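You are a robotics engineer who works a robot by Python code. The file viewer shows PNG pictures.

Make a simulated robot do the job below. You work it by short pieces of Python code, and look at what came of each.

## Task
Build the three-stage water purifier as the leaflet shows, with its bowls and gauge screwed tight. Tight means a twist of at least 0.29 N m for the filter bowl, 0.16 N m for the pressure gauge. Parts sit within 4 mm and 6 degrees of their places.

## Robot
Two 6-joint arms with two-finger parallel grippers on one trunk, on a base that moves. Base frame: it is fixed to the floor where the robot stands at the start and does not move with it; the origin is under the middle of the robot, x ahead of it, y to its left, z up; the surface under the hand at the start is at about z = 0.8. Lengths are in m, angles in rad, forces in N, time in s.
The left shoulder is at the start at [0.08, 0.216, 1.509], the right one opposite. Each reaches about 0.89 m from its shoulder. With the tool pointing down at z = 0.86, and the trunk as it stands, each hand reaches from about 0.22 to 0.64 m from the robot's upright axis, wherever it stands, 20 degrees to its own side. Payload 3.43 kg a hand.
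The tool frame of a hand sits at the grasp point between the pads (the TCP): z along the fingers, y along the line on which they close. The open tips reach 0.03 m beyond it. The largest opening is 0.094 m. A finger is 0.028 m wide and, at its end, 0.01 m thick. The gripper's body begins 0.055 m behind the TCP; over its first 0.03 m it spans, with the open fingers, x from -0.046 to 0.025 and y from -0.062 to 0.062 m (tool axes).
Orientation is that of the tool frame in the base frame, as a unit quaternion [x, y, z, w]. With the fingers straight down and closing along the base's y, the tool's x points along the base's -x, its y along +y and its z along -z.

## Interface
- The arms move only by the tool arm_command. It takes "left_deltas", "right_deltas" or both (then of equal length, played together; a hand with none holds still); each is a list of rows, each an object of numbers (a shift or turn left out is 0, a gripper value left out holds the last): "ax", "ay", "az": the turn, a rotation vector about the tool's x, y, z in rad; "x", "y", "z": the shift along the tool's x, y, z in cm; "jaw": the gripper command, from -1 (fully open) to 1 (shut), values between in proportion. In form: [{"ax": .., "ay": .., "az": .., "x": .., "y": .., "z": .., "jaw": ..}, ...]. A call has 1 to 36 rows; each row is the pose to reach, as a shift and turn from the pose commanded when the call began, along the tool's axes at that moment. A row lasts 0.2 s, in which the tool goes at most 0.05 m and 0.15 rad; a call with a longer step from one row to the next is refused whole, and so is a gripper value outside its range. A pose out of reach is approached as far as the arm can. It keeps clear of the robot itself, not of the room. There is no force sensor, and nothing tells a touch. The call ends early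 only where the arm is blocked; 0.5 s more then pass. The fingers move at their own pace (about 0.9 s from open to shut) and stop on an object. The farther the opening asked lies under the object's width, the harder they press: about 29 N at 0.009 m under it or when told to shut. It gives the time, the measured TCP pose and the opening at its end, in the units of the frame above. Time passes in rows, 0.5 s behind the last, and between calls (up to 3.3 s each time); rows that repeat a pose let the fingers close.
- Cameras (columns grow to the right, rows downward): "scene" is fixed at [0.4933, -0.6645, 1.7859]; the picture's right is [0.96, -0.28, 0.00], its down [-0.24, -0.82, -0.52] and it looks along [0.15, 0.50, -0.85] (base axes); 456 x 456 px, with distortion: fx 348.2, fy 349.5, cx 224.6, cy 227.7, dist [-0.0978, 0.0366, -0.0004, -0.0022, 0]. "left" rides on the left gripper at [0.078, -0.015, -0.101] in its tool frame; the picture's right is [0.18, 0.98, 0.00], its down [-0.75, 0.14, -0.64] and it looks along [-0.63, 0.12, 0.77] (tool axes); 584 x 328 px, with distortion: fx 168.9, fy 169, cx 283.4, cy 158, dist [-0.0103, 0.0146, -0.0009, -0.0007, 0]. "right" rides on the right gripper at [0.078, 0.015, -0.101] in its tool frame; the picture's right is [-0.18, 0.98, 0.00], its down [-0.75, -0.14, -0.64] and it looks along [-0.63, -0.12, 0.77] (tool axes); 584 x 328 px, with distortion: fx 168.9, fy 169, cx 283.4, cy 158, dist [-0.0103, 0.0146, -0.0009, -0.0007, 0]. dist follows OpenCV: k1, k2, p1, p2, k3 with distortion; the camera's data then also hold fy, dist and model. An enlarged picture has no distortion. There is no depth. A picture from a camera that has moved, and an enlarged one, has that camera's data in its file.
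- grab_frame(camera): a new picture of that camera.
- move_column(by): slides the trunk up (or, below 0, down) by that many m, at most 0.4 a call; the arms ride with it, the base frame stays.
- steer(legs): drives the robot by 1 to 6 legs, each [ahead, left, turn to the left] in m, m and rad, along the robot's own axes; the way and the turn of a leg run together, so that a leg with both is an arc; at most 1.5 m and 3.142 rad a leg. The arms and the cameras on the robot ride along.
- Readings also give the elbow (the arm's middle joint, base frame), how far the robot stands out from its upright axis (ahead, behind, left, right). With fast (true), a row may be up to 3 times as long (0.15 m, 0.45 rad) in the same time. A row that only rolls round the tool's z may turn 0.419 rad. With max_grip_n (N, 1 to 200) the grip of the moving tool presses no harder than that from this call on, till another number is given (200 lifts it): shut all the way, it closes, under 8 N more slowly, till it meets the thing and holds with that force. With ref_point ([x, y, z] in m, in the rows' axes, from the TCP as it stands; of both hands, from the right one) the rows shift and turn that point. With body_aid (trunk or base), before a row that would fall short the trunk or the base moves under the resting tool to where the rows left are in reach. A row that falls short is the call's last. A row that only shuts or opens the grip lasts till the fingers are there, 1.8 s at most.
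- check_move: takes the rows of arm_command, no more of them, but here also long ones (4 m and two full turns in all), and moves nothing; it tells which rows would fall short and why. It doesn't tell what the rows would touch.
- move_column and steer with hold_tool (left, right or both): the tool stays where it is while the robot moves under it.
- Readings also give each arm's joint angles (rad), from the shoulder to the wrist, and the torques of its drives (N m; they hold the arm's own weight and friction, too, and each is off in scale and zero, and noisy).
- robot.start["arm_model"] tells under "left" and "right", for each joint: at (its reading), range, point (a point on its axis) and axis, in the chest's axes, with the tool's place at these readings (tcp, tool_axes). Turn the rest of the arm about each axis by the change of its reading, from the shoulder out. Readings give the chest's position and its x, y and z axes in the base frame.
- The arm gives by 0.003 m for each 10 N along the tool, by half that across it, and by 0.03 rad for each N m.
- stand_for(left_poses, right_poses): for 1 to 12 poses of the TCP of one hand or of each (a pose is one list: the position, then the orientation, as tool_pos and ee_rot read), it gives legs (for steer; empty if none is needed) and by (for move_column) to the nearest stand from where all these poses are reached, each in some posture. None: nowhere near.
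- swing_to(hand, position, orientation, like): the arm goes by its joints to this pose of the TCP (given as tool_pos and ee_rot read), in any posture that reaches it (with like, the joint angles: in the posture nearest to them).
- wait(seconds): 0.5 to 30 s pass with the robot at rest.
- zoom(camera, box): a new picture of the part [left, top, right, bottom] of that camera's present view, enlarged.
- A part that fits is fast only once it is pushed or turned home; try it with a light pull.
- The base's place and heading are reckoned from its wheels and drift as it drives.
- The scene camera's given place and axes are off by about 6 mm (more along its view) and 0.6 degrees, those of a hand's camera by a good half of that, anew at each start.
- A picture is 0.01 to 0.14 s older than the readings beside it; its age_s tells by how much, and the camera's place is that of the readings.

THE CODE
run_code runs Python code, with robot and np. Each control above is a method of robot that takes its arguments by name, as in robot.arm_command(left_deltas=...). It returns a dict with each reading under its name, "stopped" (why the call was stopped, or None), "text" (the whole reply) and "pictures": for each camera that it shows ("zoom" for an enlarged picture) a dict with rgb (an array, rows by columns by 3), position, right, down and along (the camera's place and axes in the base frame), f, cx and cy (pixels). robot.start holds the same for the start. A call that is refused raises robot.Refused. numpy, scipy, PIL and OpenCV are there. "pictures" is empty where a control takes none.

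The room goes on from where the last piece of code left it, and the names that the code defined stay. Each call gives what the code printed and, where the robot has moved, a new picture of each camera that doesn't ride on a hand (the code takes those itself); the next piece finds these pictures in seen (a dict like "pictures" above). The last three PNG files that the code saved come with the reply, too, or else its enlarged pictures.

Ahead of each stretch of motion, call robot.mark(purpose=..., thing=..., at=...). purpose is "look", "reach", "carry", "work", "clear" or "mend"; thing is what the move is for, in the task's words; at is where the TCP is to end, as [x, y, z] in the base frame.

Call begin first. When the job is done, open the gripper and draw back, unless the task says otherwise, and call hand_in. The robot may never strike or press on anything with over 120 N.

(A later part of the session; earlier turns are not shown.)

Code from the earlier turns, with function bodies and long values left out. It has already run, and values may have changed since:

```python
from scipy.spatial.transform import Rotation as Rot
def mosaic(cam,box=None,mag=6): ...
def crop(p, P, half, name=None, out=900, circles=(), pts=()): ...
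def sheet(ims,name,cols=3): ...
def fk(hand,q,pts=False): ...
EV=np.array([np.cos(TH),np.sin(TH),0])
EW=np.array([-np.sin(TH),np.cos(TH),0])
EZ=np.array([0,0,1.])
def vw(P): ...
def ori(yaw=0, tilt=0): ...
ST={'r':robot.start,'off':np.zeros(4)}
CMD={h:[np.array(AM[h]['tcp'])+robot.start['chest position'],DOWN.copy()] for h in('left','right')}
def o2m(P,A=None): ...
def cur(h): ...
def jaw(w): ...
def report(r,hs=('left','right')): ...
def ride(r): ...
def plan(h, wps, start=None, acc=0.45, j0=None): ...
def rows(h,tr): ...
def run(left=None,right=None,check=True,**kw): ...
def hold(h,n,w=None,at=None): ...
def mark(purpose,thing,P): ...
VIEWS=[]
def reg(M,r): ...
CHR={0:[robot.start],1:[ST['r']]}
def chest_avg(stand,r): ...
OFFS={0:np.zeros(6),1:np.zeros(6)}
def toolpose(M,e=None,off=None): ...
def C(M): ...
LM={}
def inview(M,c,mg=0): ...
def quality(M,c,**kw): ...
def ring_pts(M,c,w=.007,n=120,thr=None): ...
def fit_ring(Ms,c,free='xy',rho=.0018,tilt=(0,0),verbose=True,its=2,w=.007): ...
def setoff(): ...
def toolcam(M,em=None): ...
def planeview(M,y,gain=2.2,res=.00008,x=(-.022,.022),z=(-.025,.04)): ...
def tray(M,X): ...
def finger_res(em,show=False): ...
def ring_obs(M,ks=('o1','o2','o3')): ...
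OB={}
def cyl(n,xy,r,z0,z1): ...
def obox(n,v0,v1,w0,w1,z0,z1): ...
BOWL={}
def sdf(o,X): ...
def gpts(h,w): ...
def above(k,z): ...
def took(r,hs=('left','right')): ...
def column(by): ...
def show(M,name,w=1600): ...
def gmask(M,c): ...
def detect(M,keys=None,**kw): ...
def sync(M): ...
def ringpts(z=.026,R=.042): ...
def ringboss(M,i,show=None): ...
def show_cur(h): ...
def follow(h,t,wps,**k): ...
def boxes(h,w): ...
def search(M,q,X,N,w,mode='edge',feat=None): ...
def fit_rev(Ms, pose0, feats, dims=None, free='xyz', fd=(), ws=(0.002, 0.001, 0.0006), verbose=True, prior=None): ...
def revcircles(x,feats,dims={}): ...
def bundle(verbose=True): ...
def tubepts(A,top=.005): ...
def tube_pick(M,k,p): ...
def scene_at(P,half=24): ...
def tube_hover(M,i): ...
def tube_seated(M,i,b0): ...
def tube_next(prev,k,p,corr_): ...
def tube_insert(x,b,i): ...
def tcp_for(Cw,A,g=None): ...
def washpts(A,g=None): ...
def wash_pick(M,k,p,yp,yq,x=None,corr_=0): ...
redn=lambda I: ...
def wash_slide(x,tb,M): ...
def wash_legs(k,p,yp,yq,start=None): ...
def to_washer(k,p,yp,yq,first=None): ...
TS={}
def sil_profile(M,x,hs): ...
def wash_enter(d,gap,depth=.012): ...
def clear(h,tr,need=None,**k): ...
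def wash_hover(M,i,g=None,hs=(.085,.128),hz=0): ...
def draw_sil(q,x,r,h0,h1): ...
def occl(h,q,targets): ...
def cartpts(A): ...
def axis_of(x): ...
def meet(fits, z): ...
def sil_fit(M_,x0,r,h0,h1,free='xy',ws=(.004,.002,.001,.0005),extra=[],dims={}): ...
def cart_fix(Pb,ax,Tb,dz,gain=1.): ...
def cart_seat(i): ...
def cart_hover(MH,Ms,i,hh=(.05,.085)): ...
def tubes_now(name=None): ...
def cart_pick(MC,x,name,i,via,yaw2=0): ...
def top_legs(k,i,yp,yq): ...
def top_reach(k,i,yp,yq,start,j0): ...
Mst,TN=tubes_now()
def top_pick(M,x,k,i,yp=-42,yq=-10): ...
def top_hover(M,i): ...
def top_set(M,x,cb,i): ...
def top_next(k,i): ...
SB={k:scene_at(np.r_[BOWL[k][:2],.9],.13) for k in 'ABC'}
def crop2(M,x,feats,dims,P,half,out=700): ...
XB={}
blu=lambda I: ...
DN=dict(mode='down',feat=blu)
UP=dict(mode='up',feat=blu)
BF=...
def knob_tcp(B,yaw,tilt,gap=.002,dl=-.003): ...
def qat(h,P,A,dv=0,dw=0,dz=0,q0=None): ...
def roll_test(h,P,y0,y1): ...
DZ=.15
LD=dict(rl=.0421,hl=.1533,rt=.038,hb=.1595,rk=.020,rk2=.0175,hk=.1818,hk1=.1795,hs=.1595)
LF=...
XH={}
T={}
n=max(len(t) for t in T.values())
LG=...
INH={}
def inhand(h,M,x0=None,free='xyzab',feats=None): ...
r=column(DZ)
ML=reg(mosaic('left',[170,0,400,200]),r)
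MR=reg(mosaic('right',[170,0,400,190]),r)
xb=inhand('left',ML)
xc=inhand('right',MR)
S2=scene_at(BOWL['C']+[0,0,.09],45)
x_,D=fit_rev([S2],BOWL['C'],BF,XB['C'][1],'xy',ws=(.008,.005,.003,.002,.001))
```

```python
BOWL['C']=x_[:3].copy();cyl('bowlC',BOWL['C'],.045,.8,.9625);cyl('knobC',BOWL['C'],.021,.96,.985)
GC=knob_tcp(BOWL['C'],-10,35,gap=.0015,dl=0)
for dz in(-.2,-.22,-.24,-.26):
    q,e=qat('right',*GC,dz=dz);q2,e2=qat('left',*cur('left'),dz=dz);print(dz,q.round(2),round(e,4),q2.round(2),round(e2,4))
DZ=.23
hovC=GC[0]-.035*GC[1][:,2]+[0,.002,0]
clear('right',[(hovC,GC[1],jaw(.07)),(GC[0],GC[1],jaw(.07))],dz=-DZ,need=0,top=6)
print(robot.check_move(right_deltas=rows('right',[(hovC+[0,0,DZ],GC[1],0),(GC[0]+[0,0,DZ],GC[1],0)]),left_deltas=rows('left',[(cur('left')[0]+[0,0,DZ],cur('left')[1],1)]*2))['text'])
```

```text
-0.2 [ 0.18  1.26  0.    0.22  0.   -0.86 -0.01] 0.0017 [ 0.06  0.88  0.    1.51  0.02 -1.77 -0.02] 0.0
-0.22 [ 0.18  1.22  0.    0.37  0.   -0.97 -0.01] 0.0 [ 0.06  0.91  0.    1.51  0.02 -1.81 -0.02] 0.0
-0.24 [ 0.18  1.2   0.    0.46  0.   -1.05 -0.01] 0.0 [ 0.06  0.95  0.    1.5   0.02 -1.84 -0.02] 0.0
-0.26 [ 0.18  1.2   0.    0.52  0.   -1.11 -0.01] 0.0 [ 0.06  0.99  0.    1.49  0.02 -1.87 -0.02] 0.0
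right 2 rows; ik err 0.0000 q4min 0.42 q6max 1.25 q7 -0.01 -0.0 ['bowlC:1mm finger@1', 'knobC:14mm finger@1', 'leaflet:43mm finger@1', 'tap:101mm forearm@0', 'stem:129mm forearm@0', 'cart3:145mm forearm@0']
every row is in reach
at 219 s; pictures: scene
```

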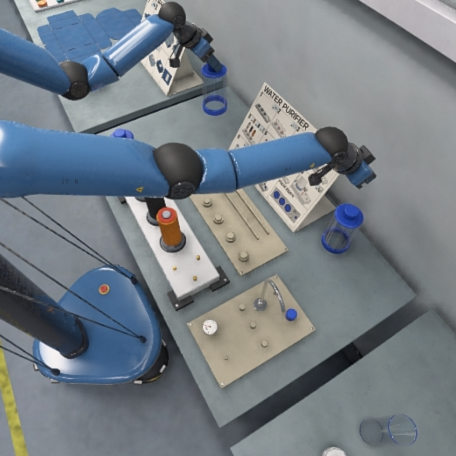

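```python
def joints(h,q,dv=0,dw=0,dz=0):
    c,Ac=chest_avg(ST['stand'],ST['r']);c,Ac=o2m(c,Ac);c=c+dv*EV+dw*EW+[0,0,dz];return fk(h,q,True)[2]@Ac.T+c
P,A=cur('left')
for dz,up in((-.17,0),(-.23,0),(-.23,.04),(-.23,.06)):
    q,e=qat('left',P+[0,0,up],A,dz=dz);print(dz,up,q.round(2),e.round(4),vw(joints('left',q,dz=dz)[3]))
    try: clear('left',[(P+[0,0,up],A,1)],dz=dz,need=-99)
    except Exception as ex: print(ex)
print(vw(joints('left',ST['r']['left_joint angles'])[3]),vw(o2m(np.array(ST['r']['left_elbow']))))
```

```text
-0.17 0 [ 0.06  0.82  0.    1.5   0.02 -1.72 -0.02] 0.0 [0.4385 0.1285 1.1188]
left 1 rows; ik err 0.0000 q4min 1.50 q6max 1.72 q7 -0.02 -0.02 ['knobA:68mm forearm@0', 'bowlA:91mm forearm@0', 'cart1:109mm forearm@0', 'tube1:112mm forearm@0']
-0.23 0 [ 0.06  0.93  0.    1.5   0.02 -1.83 -0.02] 0.0 [0.4607 0.13   1.0921]
left 1 rows; ik err 0.0000 q4min 1.50 q6max 1.83 q7 -0.02 -0.02 ['knobA:40mm forearm@0', 'bowlA:64mm forearm@0', 'cart1:87mm forearm@0', 'tube1:92mm forearm@0']
-0.23 0.04 [ 0.06  1.01  0.    1.48  0.02 -1.89 -0.02] 0.0 [0.4747 0.1309 1.1179]
left 1 rows; ik err 0.0000 q4min 1.48 q6max 1.89 q7 -0.02 -0.02 ['knobA:66mm forearm@0', 'bowlA:90mm forearm@0', 'cart1:108mm forearm@0', 'tube1:111mm forearm@0']
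-0.23 0.06 [ 0.06  1.06  0.    1.47  0.02 -1.92 -0.02] 0.0 [0.4812 0.1313 1.1319]
left 1 rows; ik err 0.0000 q4min 1.47 q6max 1.92 q7 -0.02 -0.02 ['knobA:80mm forearm@0', 'bowlA:104mm forearm@0', 'cart1:120mm forearm@0', 'tube1:122mm forearm@0']
[0.3885 0.1256 1.2348] [0.3893 0.1278 1.234 ]
at 219 s; pictures: none, as the robot has not moved
```

```python
def column(by,hold_tool=None):
    r=robot.move_column(by=by,**({'hold_tool':hold_tool} if hold_tool else {}))
    for h in CMD:
        if h!=hold_tool and hold_tool!='both': CMD[h][0]=CMD[h][0]+[0,0,by]
    return took(r)
P,A=cur('left');tl=plan('left',[dict(P=P+[0,0,.03],v=.06)]);tr=plan('right',[dict(P=hovC+[0,0,DZ],A=GC[1],w=.07,v=.15)])
clear('right',tr);mark('mend','filter bowl',hovC);r=run(left=tl,right=tr)
r=column(-DZ,'left');print(r['text'][:200])
MR=reg(mosaic('right',[190,20,400,210]),r);ML=reg(mosaic('left',[170,0,400,200]),r);xb=inhand('left',ML)
xc,_=fit_rev([MR],BOWL['C'],[LF[0],LF[5]],LD,'xyz',ws=(.006,.004,.002));xc,_=fit_rev([MR],xc,LF,LD,'xyz',ws=(.002,.001,.0006));print(vw(xc[:3]-BOWL['C'])*1e3)
sheet([crop2(ML,xb,LG,LD,xb[:3]+[0,0,.16],.06,700),crop2(MR,xc,LF,LD,xc[:3]+[0,0,.16],.06,700)],'a.png',2)
```

```text
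right 6 rows; ik err 0.0000 q4min 0.66 q6max 1.25 q7 -0.0 -0.0 ['leaflet:83mm finger@0', 'knobC:134mm finger@0', 'bowlC:156mm finger@0', 'tap:228mm camera@0']
t 220.7 stopped None chest [0.0941, -0.0888, 1.5076]
left vw [0.8119 0.1495 1.1718] read-cmd [3.4 0.5 1.4] [-4. -1.  1.] fk-cmd [3.7 2.9 2. ] [-3. -1.  1.] w 0.0387 
   q [0.066, 0.646, 0.0, 1.363, 0.021, -1.398, -0.028] tq [0.1, 25.78, 0.44, 7.16, 0.0, 0.77, -0.01]
right vw [ 0.9055 -0.4575  1.2553] read-cmd [ 2.2 -1.8  0.1] [-4.  1.  2.] fk-cmd [ 1.6 -0.7  0.2] [-3. -2.  2.] w 0.0698 
   q [0.182, 1.077, 0.0, 0.782, 0.002, -1.246, -0.009] tq [-1.13, 22.81, 0.35, 9.25, 0.07, 0.59, -0.04]
t 224.6 stopped None chest [0.0939, -0.0894, 1.281]
left vw [0.8119 0.1495 1.1718] read-cmd [2.9 0.5 1.9] [-4. -1.  1.] fk-cmd [2.9 1.9 1.9] [-5.  1.  1.] w 0.0387 
   q [0.066, 0.998, 0.0, 1.475, 0.023, -1.864, -0.017] tq [0.41, 29.44, 0.31, 5.9, 0.08, 0.89, -0.09]
right vw [ 0.9055 -0.4575  1.0253] read-cmd [ 1.4 -1.  -0.4] [-4.  1.  2.] fk-cmd [ 0.4 -1.3 -0.5] [-4.  0.  2.] w 0.0698 
   q [0.182, 1.07, 0.0, 0.784, 0.002, -1.243, -0.009] tq [-0.9, 22.52, 0.43, 9.15, 0.11, 0.66, -0.06]
t: 224.6
left_tool_pos: [0.7613, 0.3294, 1.1736]
left_ee_rot: [-0.127, 0.945, 0.038, 0.298]
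left_gripper_width: 0.0387
left_joint angles: [0.066, 0.998, 0.0, 1.475, 0.023, -1.864, -0.017]
left_joint t
rev [ 0.7676  0.3313  1.1516 -0.0003  0.0041] {} [(50, 0.06), (50, 0.09), (46, 0.03), (50, 0.01), (50, 0.03), (50, 0.04)]
left knob in tool [ 6.7 -0.2 22.9] mouth in tool [104.6   0.8 161.9] lean v,w mrad [ 4.1 -0.7] mouth [0.8217 0.1505 0.9816]
rev [ 1.0091 -0.2427  0.8015  0.      0.    ] {} [(50, 0.06), (50, 0.07)]
rev [ 1.0091 -0.2427  0.8014  0.      0.    ] {} [(50, 0.05), (50, 0.14), (50, 0.05), (50, 0.05), (50, 0.04), (50, 0.04), (50, 0.09)]
[-1.7365  0.6358 -1.0683]
at 225 s; pictures: scene, a.png
```

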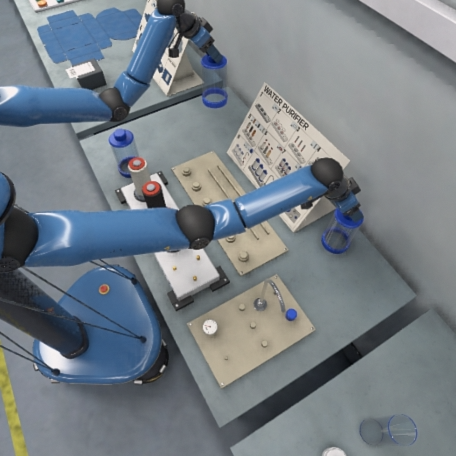

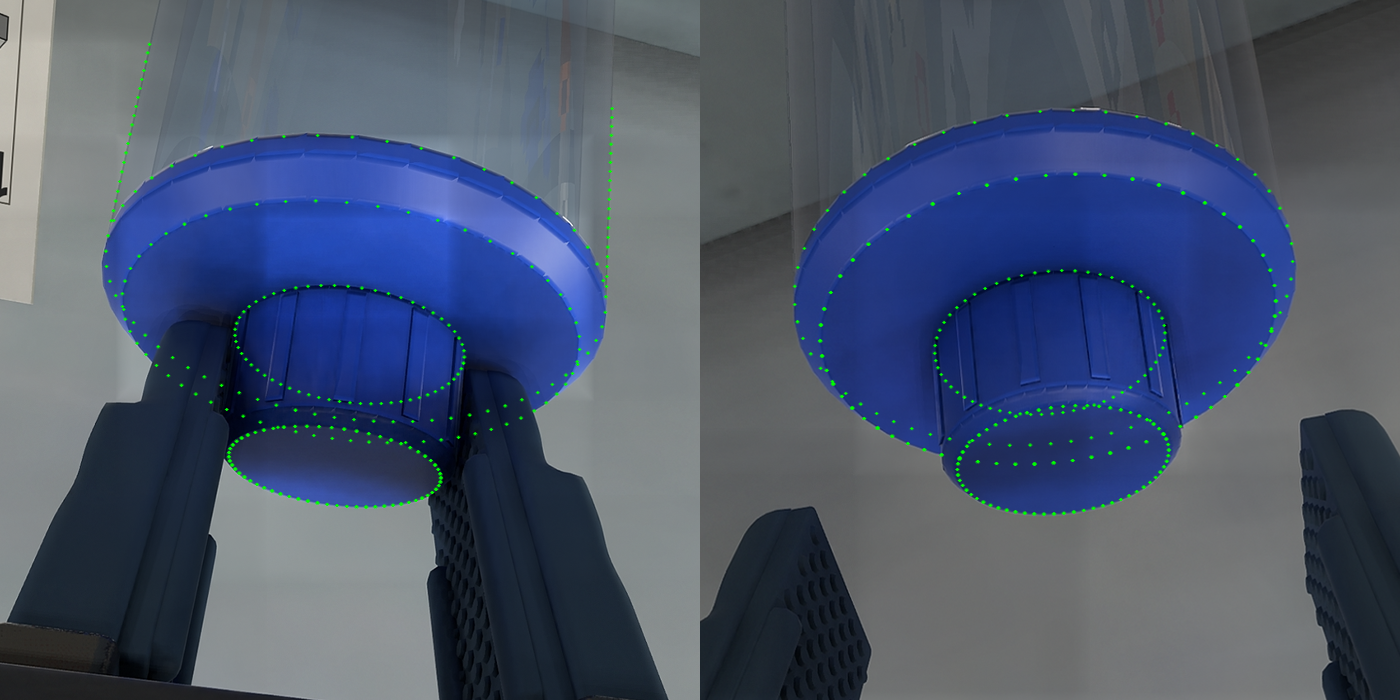

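```python
h='right';Pt,At=toolpose(MR);Pc,A=cur(h);G=Pc+(xc[:3]+[0,0,.17]-At@[.0072,0,.0222])-Pt;print(vw(G-Pc)*1e3)
t=plan(h,[dict(P=G,v=.06)]);t+=hold(h,1,at=t[-1])+hold(h,1,w=0,at=t[-1]);t+=hold(h,1,at=t[-1]);t+=follow(h,t,[dict(P=G+[0,0,.012],v=.03)])
mark('mend','filter bowl',t[-1][0]);r=run(right=t,max_grip_n=200)
MR=reg(mosaic('right',[170,0,400,200]),r);xc=inhand('right',MR,xc+[0,0,.012,0,0])
sheet([crop2(MR,xc,LG,LD,xc[:3]+[0,0,.16],.06,800)],'a.png',1)
```

```text
[ 16.65    -2.8627 -31.5833]
t 228.4 stopped None chest [0.0943, -0.0895, 1.281]
right vw [ 0.9221 -0.4604  1.0057] read-cmd [-0.2  0.6  0.1] [-6.  3.  3.] fk-cmd [ 0.2 -0.4  2.2] [-4.  1.  2.] w 0.039 
   q [0.18, 1.168, 0.0, 0.529, 0.0, -1.087, -0.007] tq [-0.57, 25.86, 0.27, 10.11, 0.13, 0.95, -0.09]
rev [ 1.0101 -0.2417  0.9839  0.0045  0.0195] {} [(50, 0.09), (50, 0.14), (50, 0.07), (1, 0.02), (50, 0.1), (50, 0.05)]
right knob in tool [ 7.4 -0.  25.2] mouth in tool [107.5   1.6 162.6] lean v,w mrad [18.  -8.8] mouth [ 0.9269 -0.4611  0.814 ]
at 228 s; pictures: scene, a.png
```

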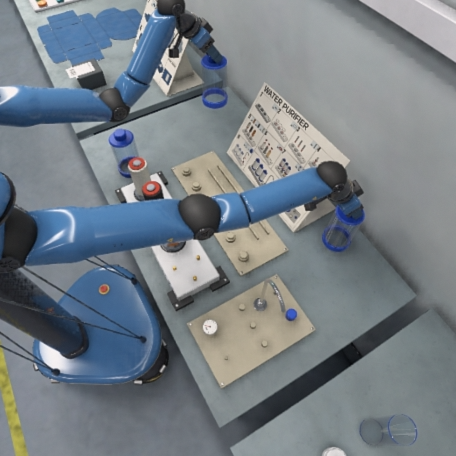

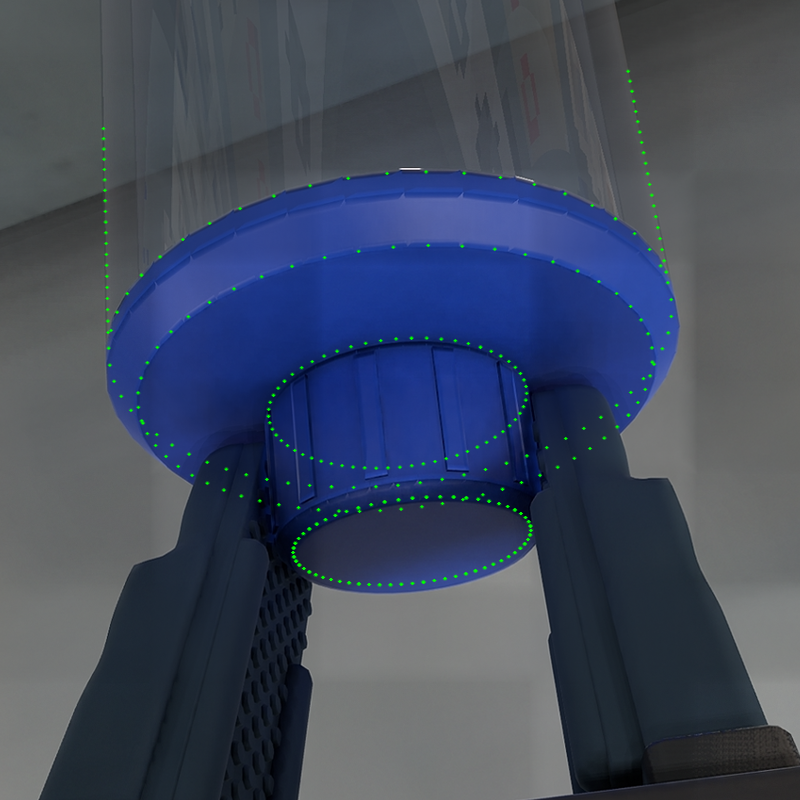

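```python
def inhand(h,M,x0=None,free='xyzab',feats=None,coarse=False):
    Pt,At=toolpose(M)
    if x0 is None: b,ax=INH[h];ax=At@ax;x0=np.r_[Pt+At@b,-ax[1],ax[0]]
    D=dict(LD);o=.17
    for k in('hl','hb','hs','hk'): D[k]-=o
    F=[(f[0],f[1],f[2]-o,f[3]-o) if f[0]=='sil' else f for f in(feats or LG)];x0=np.r_[x0,0,0][:5].copy();x0[:3]+=o*axis_of(x0)
    x0,_=fit_rev([M],x0,[F[0],F[3]],D,'xyz',ws=(.007,.004,.002),verbose=False)
    x,_=fit_rev([M],x0,F,D,free,ws=(.002,.001,.0006,.0004),verbose=True);top=x[:3].copy();x[:3]-=o*axis_of(x)
    INH[h]=(At.T@(x[:3]-Pt),At.T@axis_of(x));print(h,'knob in tool',(At.T@(top-Pt)*1e3).round(1),'mouth in tool',(INH[h][0]*1e3).round(1),'lean v,w mrad',(vw(axis_of(x))[:2]*1e3).round(1),'mouth',vw(x[:3]));return x
xc=inhand('right',MR,np.r_[xc[:3],0,0])
MR2=reg(mosaic('right',[170,0,400,200]),ST['r']);xc2=inhand('right',MR2)
sheet([crop2(MR,xc,LG,LD,xc[:3]+[0,0,.16],.06,800),crop2(MR2,xc2,LG,LD,xc[:3]+[0,0,.16],.06,800)],'a.png',2)
```

```text
rev [ 1.009  -0.2415  0.9855  0.0012  0.0013] {} [(50, 0.06), (50, 0.05), (49, 0.08), (50, 0.01), (50, 0.05), (49, 0.09)]
right knob in tool [ 7.4  0.2 23.2] mouth in tool [105.    1.2 162.4] lean v,w mrad [ 0.9 -1.4] mouth [ 0.9288 -0.4618  0.8155]
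rev [ 1.009  -0.2415  0.9855  0.001   0.0012] {} [(50, 0.06), (50, 0.05), (49, 0.07), (50, 0.01), (50, 0.05), (49, 0.11)]
right knob in tool [ 7.4  0.2 23.2] mouth in tool [105.    1.1 162.4] lean v,w mrad [ 1.  -1.3] mouth [ 0.9288 -0.4619  0.8155]
at 228 s; pictures: a.png
```

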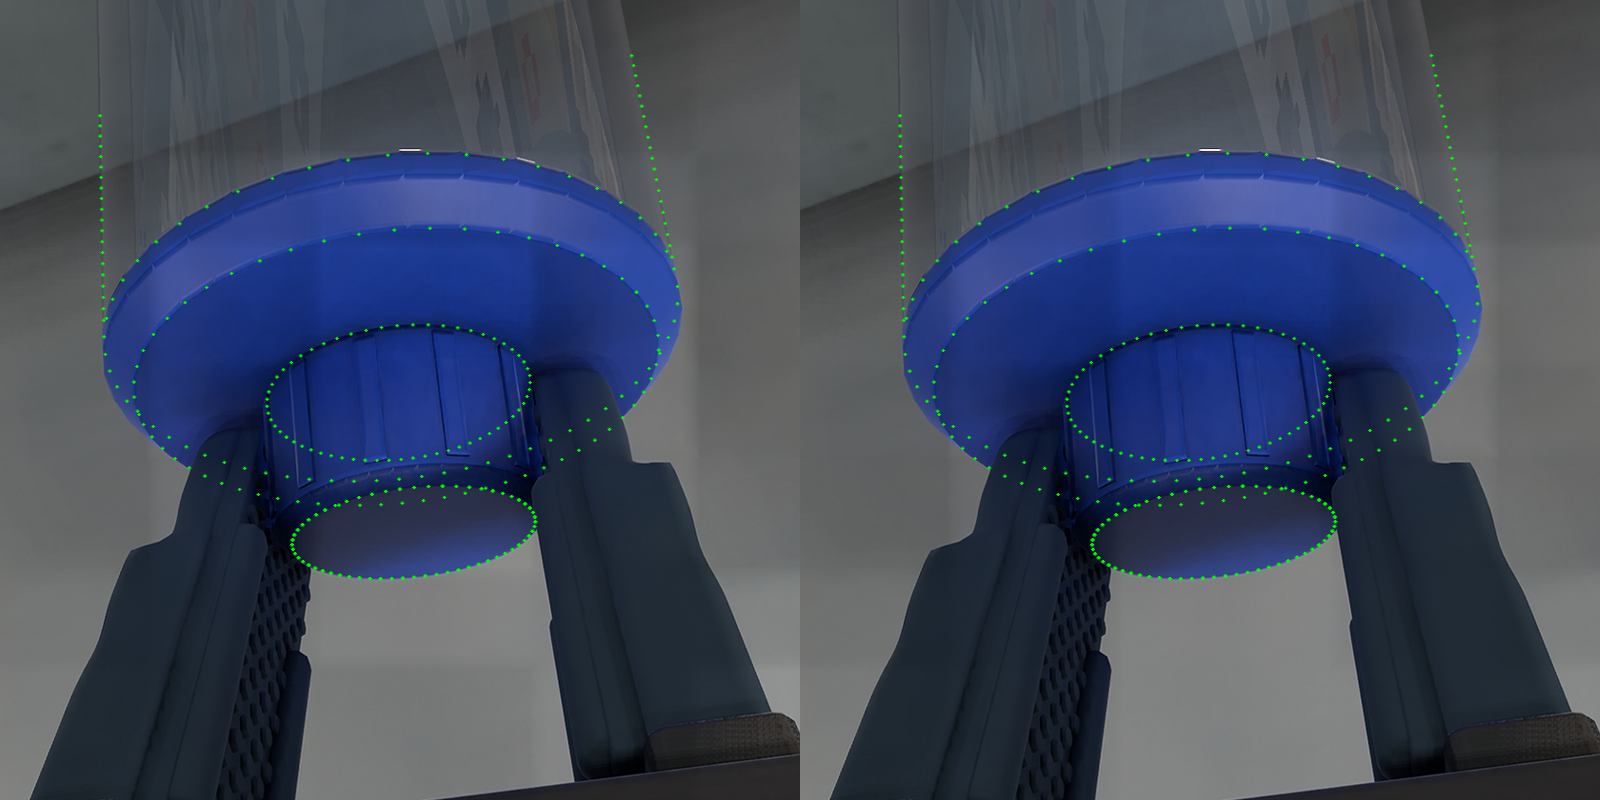

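```python
print(OFFS,ST['stand'])
for k in('bowlC','knobC'): OB.pop(k)
mark('carry','filter bowls',cur('right')[0]+[0,0,.227]);r=column(.227,'left')
assert r['right_gripper_width']>.035 and r['left_gripper_width']>.035
def drive(legs,**kw):
    r=robot.steer(legs=legs,**kw);old=ST['stand'];new=max(OFFS)+1;OFFS[new]=OFFS[old].copy();ST['stand']=new;CHR[new]=[];return ride(r)
mark('carry','filter bowls',cur('right')[0]-.11*EV);r=drive([[-.11,0,0]])
ML=reg(mosaic('left',[170,0,400,200]),r);MR=reg(mosaic('right',[170,0,400,200]),r);xb=inhand('left',ML);xc=inhand('right',MR)
```

```text
{0: array([-0.0003,  0.0004, -0.0001,  0.0001,  0.0004,  0.0001]), 1: array([-0.0024,  0.0016,  0.0001, -0.0001, -0.0002, -0.0036])} 1
t 232.5 stopped None chest [0.0938, -0.0906, 1.505]
left vw [0.8119 0.1495 1.1718] read-cmd [3.5 1.3 1.3] [-2.  2.  2.] fk-cmd [2.2 0.8 0.3] [-4.  3.  1.] w 0.0387 
   q [0.066, 0.646, 0.0, 1.368, 0.021, -1.407, -0.028] tq [0.48, 27.2, 0.35, 7.46, 0.08, 0.78, -0.04]
right vw [ 0.9221 -0.4604  1.2327] read-cmd [ 0.9 -0.6  1.1] [-4.  3.  4.] fk-cmd [-0.6 -1.5  0.7] [-5.  3.  4.] w 0.039 
   q [0.18, 1.168, 0.0, 0.534, 0.0, -1.094, -0.009] tq [-1.07, 25.68, 0.38, 10.74, 0.06, 0.79, -0.03]
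t 234.3 stopped None chest [-0.02, -0.1154, 1.5053]
left vw [0.6955 0.1511 1.1721] read-cmd [ 5.1 -0.7  4.9] [-3. -9.  1.] fk-cmd [3.7 0.4 4.5] [-2. -8.  2.] w 0.0387 
   q [0.065, 0.642, 0.0, 1.375, 0.021, -1.403, -0.026] tq [0.41, 26.53, 0.12, 7.14, 0.08, 0.88, -0.04]
right vw [ 0.8056 -0.4588  1.233 ] read-cmd [ 2.  -3.5  4.1] [-4.  1.  2.] fk-cmd [ 0.9 -1.2  6.1] [-4. -3.  4.] w 0.039 
   q [0.18, 1.168, 0.0, 0.538, 0.0, -1.096, -0.009] tq [-1.21, 24.87, 0.43, 10.51, 0.11, 0.9, -0.07]
rev [ 0.6553  0.3054  1.1541  0.0053 -0.0053] {} [(50, 0.04), (50, 0.08), (46, 0.04), (50, 0.01), (50, 0.02), (49, 0.08)]
left knob in tool [ 6.6 -0.1 23.1] mouth in tool [104.3   1.2 162.2] lean v,w mrad [-6.3 -4. ] mouth [0.7083 0.151  0.9841]
rev [ 0.8962 -0.2672  1.2162 -0.0002 -0.0004] {} [(50, 0.04), (50, 0.09), (49, 0.05), (50, 0.01), (50, 0.02), (50, 0.03)]
right knob in tool [ 7.5  0.2 23. ] mouth in tool [105.4   1.  161.9] lean v,w mrad [-0.4  0.2] mouth [ 0.8133 -0.4618  1.0462]
at 234 s; pictures: scene, 1445_zoom.png, 1446_zoom.png, 1447_zoom.png
```

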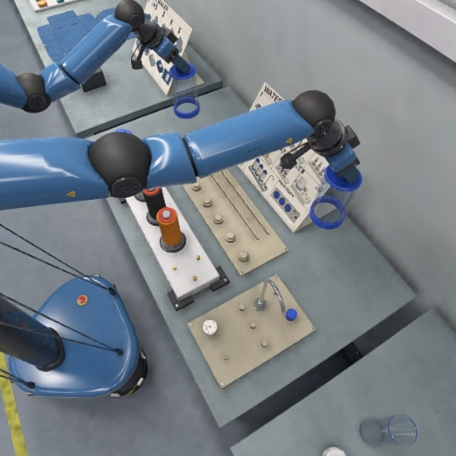

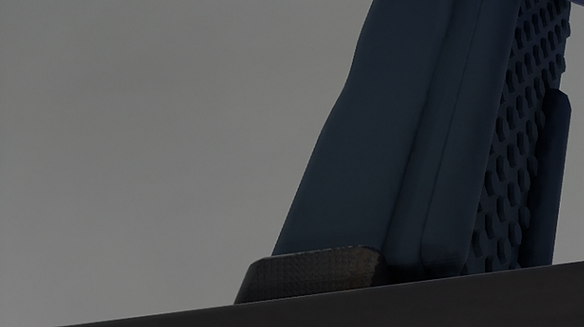

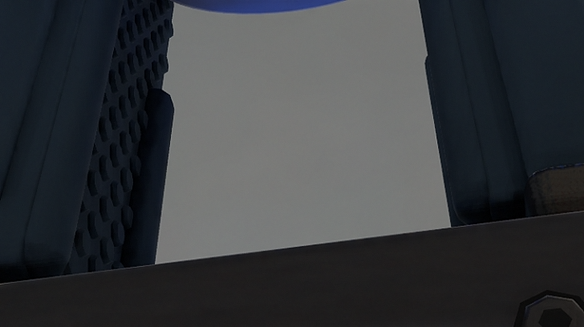

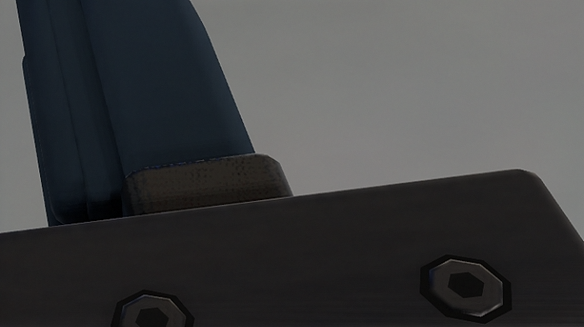

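```python
BD=dict(rc=.0447,hc=.0215,rl=.04225,hl=.1533,hl2=.1555,rk=.020,hk=.1815,hb=.1595,ri=.0390)
BS=[('arc','rc',.001,(-75,75),DN),('arc','ri',0,(140,220),UP),('arc','rc','hc',(110,250),DN),('arc','rl','hl',(-70,70),DN)]
r=robot.wait(seconds=.5) if False else ST['r']
out=[]
for h_,x_ in(('left',xb),('right',xc)):
    S_=scene_at(x_[:3]+[0,0,.08],45)
    y,_=fit_rev([S_],x_,BS,BD,'xy',ws=(.008,.005,.003,.0015));print(h_,'scene - hand',vw(y[:3]-x_[:3])*1e3)
    y2,_=fit_rev([S_],y,BS,BD,'xyz',ws=(.003,.0015));print(h_,'scene - hand',vw(y2[:3]-x_[:3])*1e3)
    out.append(crop2(S_,y,BS,BD,x_[:3]+[0,0,.09],.11,800))
sheet(out,'a.png',2)
```

```text
rev [ 0.661   0.3056  0.9841  0.0053 -0.0053] {} [(50, 0.43), (50, 0.05), (50, 0.11), (50, 0.43)]
left scene - hand [ 4.4782 -1.6985  0.    ]
rev [ 0.66    0.2992  0.9891  0.0053 -0.0053] {} [(50, 0.13), (50, 0.1), (50, 0.1), (50, 0.65)]
left scene - hand [ 2.0322 -7.7822  5.0446]
rev [ 0.8993 -0.2696  1.0462 -0.0002 -0.0004] {} [(50, 0.16), (50, 0.18), (50, 0.18), (50, 0.4)]
right scene - hand [ 2.4547 -3.0393  0.    ]
rev [ 0.8982 -0.2707  1.0482 -0.0002 -0.0004] {} [(50, 0.06), (50, 0.14), (50, 0.13), (50, 0.48)]
right scene - hand [ 1.1123 -3.864   1.9998]
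at 234 s; pictures: a.png
```

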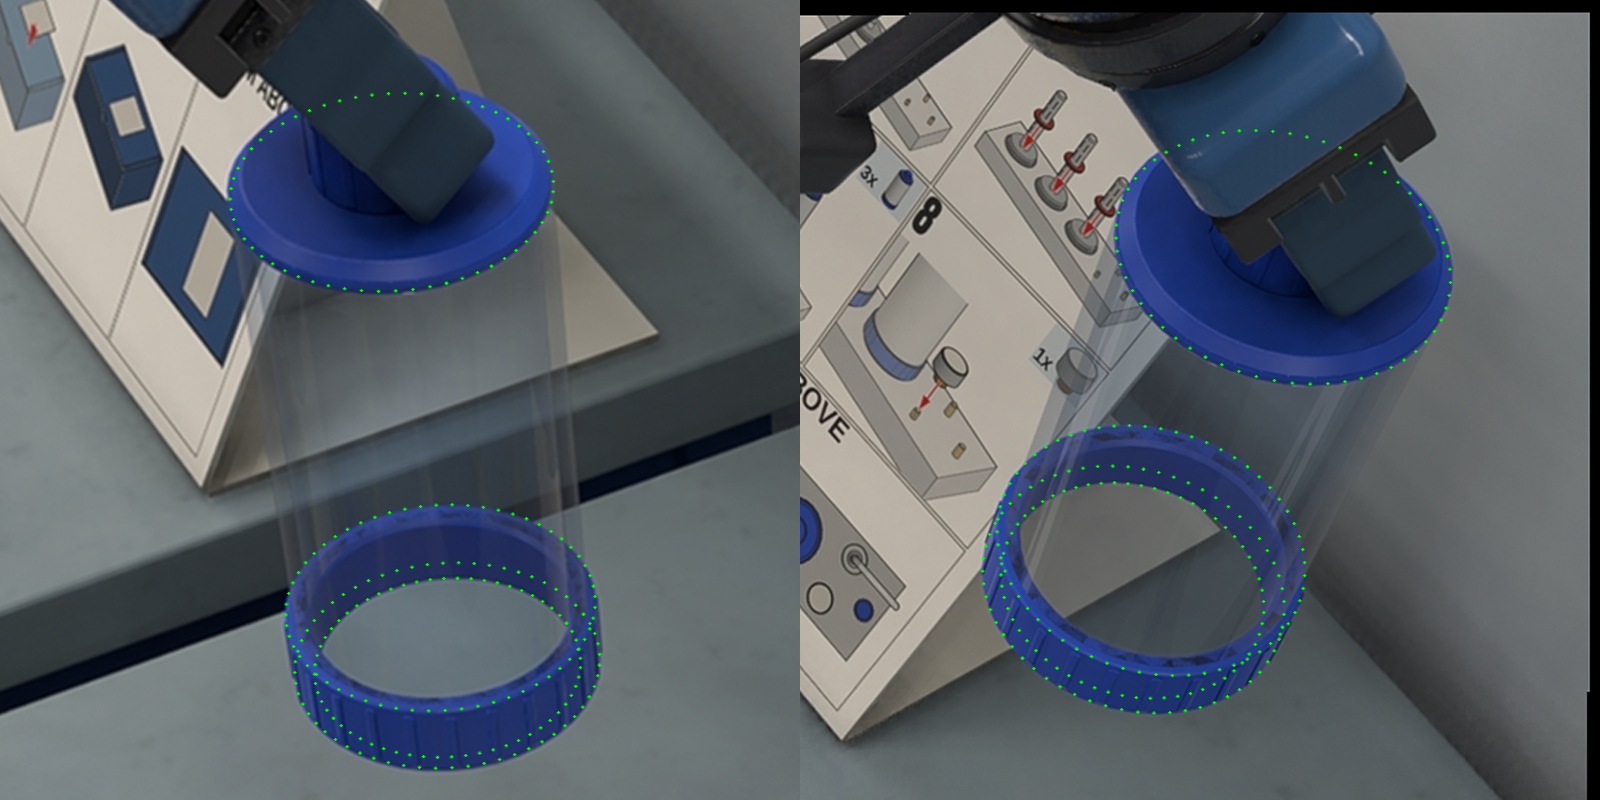

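```python
OFFS[2][:3]+=.0015*EV-.001*EW;setoff()
def bowl_pose(h,mouth,yaw,tilt=35):
    b,ax=INH[h];A=ori(yaw,tilt);A=Rot.from_rotvec(np.cross(A@ax,EZ)).as_matrix()@A;return np.array(mouth)-A@b,A
def bowlpts(h):
    b,ax=INH[h];e1=np.cross(ax,[0,1,0]);e1/=np.linalg.norm(e1);e2=np.cross(ax,e1);a=np.linspace(0,6.28,32)[:,None]
    return np.vstack([b+ax*z+r_*(np.cos(a)*e1+np.sin(a)*e2) for z,r_ in[(0,.039),(0,.045),(.02,.045),(.05,.042),(.08,.042),(.12,.042),(.157,.042)]])
h='right';H,A=bowl_pose(h,above(TS['3'],1.008),13);P,A0=cur(h)
t=plan(h,[dict(P=above(H,H[2]+.022),A=A,v=.18,b=.03),dict(P=H,v=.08)],acc=.3)
clear(h,t,held=bowlpts(h))
mark('carry','filter bowl',H);r=run(right=t)
def bowl_look(h,i,zs=None):
    r=ST['r'];M=reg(mosaic(h,[170,0,400,200]),r);x=inhand(h,M);S_=scene_at(x[:3]+[0,0,.06],50)
    y,_=fit_rev([S_],x,BS[:zs or 3],BD,'xy',ws=(.006,.004,.002,.001))
    print('HAND mouth - port',(vw(x[:3]-TS[i][:3])[:2]*1e3).round(1),'SCENE mouth - port',(vw(y[:3]-TS[i][:3])[:2]*1e3).round(1),'z',x[2].round(4))
    q=crop2(S_,y,BS,BD,x[:3]+[0,0,.03],.12,900)
    sheet([crop2(M,x,LG,LD,x[:3]+[0,0,.145],.07,900),q],'a.png',2);return M,S_,x,y
M,S_,x,y=bowl_look(h,'3')
```

```text
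right 17 rows; ik err 0.0000 q4min 0.61 q6max 1.89 q7 -0.05 0.01 ['cart3:27mm held@16', 'tube3:30mm held@16', 'cart2:44mm held@16', 'tube2:54mm held@16']
t 238.0 stopped None chest [-0.0128, -0.1145, 1.5052]
right vw [ 0.4599 -0.2195  1.2011] read-cmd [ 6.3 -1.9 -0.4] [-11.   3.   4.] fk-cmd [ 5.3 -1.8  1.1] [-9.  3.  3.] w 0.039 
   q [-0.239, 0.136, 0.0, 2.307, -0.016, -1.836, -0.002] tq [-1.23, 11.16, 0.48, 8.36, 0.0, 0.79, -0.02]
rev [ 0.5062 -0.1095  1.1804 -0.0091 -0.0009] {} [(50, 0.05), (50, 0.1), (46, 0.04), (50, 0.01), (50, 0.03), (47, 0.03)]
right knob in tool [ 7.4  0.2 23. ] mouth in tool [105.1   0.8 162.1] lean v,w mrad [1.2 9.1] mouth [ 0.4685 -0.222   1.0104]
rev [ 0.5107 -0.1103  1.0104 -0.0091 -0.0009] {} [(50, 0.25), (50, 0.27), (50, 0.19)]
HAND mouth - port [ 1.7 -4.3] SCENE mouth - port [ 6.  -4.5] z 1.0104
at 238 s; pictures: scene, a.png
```

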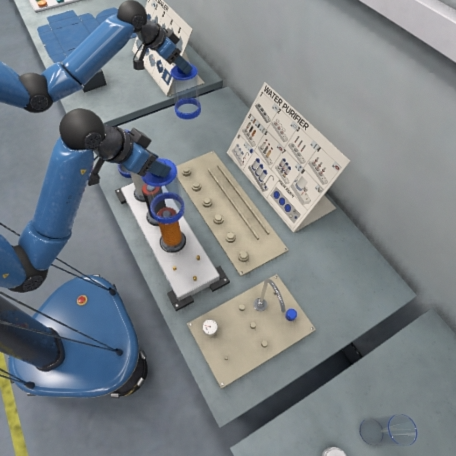

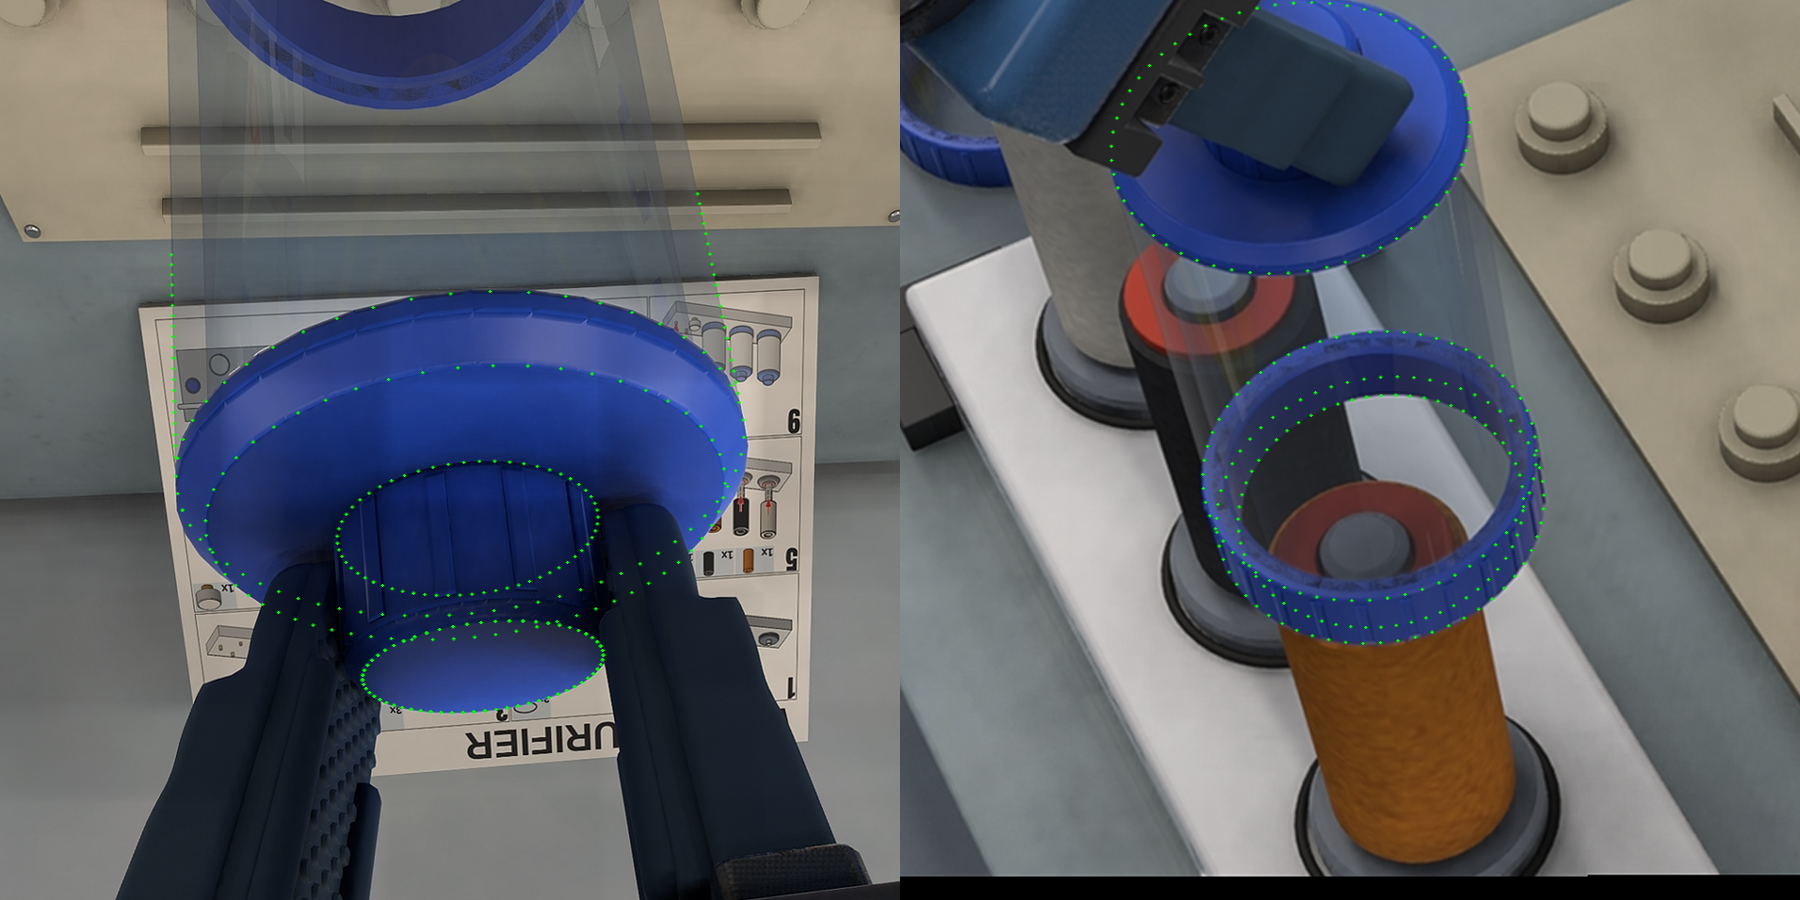

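```python
r=ST['r'];CHR[2].pop(0)
for M_ in VIEWS: M_.pop('key',None)
VIEWS[:]=[M_ for M_ in VIEWS if not(M_.get('stand')==2 and M_['r'] is not r)]
OFFS[2]=OFFS[1].copy();setoff();report(r)
MRf=reg(mosaic('right',[60,0,520,110]),r);MLf=reg(mosaic('left',[60,0,520,110]),r)
print([k for k in LM if not LM[k].get('gone')])
for M_ in(MRf,MLf):
    ks=[k for k in LM if LM[k]['kind']=='screw' and inview(M_,LM[k]['c'],5)];print(ks)
show(MRf,'a.png',1800)
```

```text
t 238.0 stopped None chest [-0.0128, -0.1145, 1.5052]
left vw [0.6955 0.1507 1.1721] read-cmd [11.5  1.2  1.5] [-3. -4. -1.] fk-cmd [10.1  1.2  2. ] [-3. -5.  2.] w 0.0387 
   q [0.065, 0.644, 0.0, 1.374, 0.021, -1.403, -0.026] tq [0.45, 26.61, 0.02, 7.32, 0.07, 0.8, -0.11]
right vw [ 0.4584 -0.2184  1.2011] read-cmd [ 6.3 -1.9 -0.4] [-11.   3.   4.] fk-cmd [ 5.3 -1.8  1.1] [-9.  3.  3.] w 0.039 
   q [-0.239, 0.136, 0.0, 2.307, -0.016, -1.836, -0.002] tq [-1.23, 11.16, 0.48, 8.36, 0.0, 0.79, -0.02]
['b1nl', 'b1nr', 'b1fl', 'b1fr', 'b2nr', 'b2nl', 'b2fl', 'kfr', 'knr', 'b2fr', 'knl', 'kfl', 'w1', 'w2', 'w3', 'w4', 'w5', 'w6', 'gauge']
['b1fl', 'b1fr', 'b2nl', 'b2fl', 'b2fr']
[]
at 238 s; pictures: a.png
```

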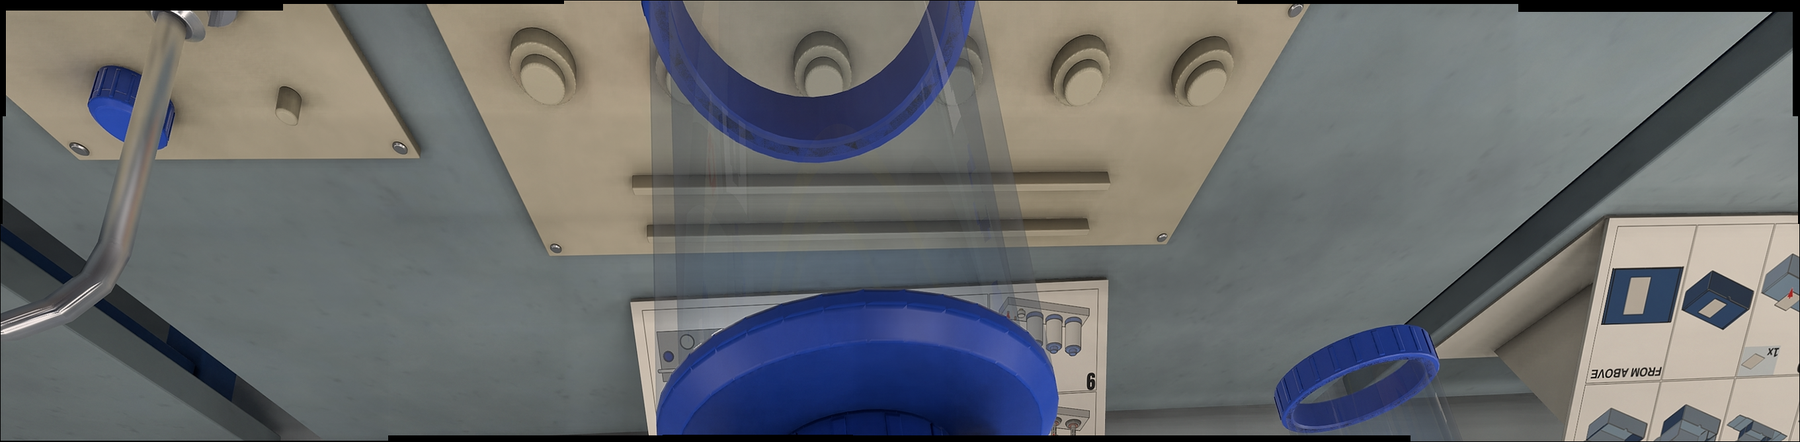

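```python
detect(MRf,['b1fl','b1fr','b2nl','b2fl','b2fr','w1','w2','w4','w6'],rng=.008,show='b.png');bundle()
BS=[('arc','rc',.001,(-75,75),DN),('arc','ri',0,(140,220),UP),('arc','rc','hc',(110,250),DN),('arc','rl','hl',(-70,70),DN)]
def bowl_look(h,i,F=None,M=None):
    r=ST['r'];M=M or reg(mosaic(h,[170,0,400,200]),r);x=inhand(h,M);S_=scene_at(x[:3]+[0,0,.06],50)
    y,_=fit_rev([S_],x,F or BS[:3],BD,'xy',ws=(.006,.004,.002,.001))
    print('HAND mouth - port',(vw(x[:3]-TS[i][:3])[:2]*1e3).round(1),'SCENE mouth - port',(vw(y[:3]-TS[i][:3])[:2]*1e3).round(1),'z',x[2].round(4))
    sheet([crop2(M,x,LG,LD,x[:3]+[0,0,.145],.07,900),crop2(S_,y,BS,BD,x[:3]+[0,0,.03],.11,900)],'a.png',2);return M,S_,x,y
M['e']=MRf['e'];M,S_,x,y=bowl_look(h,'3',M=M)
y2,_=fit_rev([S_],y,BS,BD,'xyzab',ws=(.002,.001));print(vw(y2[:3]-TS['3'][:3]),y2[2],vw(axis_of(y2))*1e3,TS['3'],TN['3'])
```

```text
right shift [-3.75  0.75] ['b1fl', 'b1fr', 'b2nl', 'b2fl', 'b2fr', 'w1', 'w2', 'w4', 'w6']
scene [ 7.5  4.  -4.3  6.4  5.2  5.2] +- [1.8 1.6 1.4 1.1 1.5 1.8]
left [-1.1  3.2 -0.2 -0.5  1.4  3.4] +- [0.5 0.3 0.7 1.6 1.8 1.4]
right [-0.5  0.4 -1.2  1.6  1.   5. ] +- [0.5 0.3 0.7 1.3 1.5 1.3]
stand 0 [-0.3  0.3 -0.4  0.1  0.6  0.1]
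stand 1 [-2.6  1.7 -0.2 -0.2 -0.2 -3.4]
stand 2 [-0.   1.5  0.7  0.2 -0.3 -5.4]
rms [0.35, 0.39, 0.2, 0.42, 0.4, 0.41, 0.37, 0.15, 0.17, 0.05, 0.42, 0.34, 0.51]
[[-0.2 -0.2 -1.1 -0.4  1.  -0.1]
 [-0.1 -0.3  0.  -0.7  0.2 -0.6]
 [ 1.5 -1.   0.2  1.  -1.1 -2.4]
 [-0.   0.   0.7  1.2  0.6 -0.2]]
rev [ 0.5099 -0.1095  1.1805 -0.008   0.0016] {} [(50, 0.05), (50, 0.1), (46, 0.05), (50, 0.01), (50, 0.03), (47, 0.03)]
right knob in tool [ 7.4  0.2 23.1] mouth in tool [105.    0.8 162.3] lean v,w mrad [3.4 7.4] mouth [ 0.4717 -0.2226  1.0105]
rev [ 0.5107 -0.1111  1.0105 -0.008   0.0016] {} [(50, 0.15), (50, 0.19), (50, 0.2)]
HAND mouth - port [ 4.9 -4.8] SCENE mouth - port [ 5.9 -5.3] z 1.0105
rev [ 0.5104 -0.113   1.0133 -0.005  -0.0014] {} [(50, 0.13), (50, 0.22), (50, 0.11), (50, 0.06)]
[ 0.0051 -0.007   0.1584] 1.0133220458375516 [ -0.2329   5.1503 999.9867] [ 0.5038 -0.1073  0.8549  0.      0.    ] [ 0.5039 -0.1077  0.8549  0.      0.    ]
at 238 s; pictures: b.png, a.png
```

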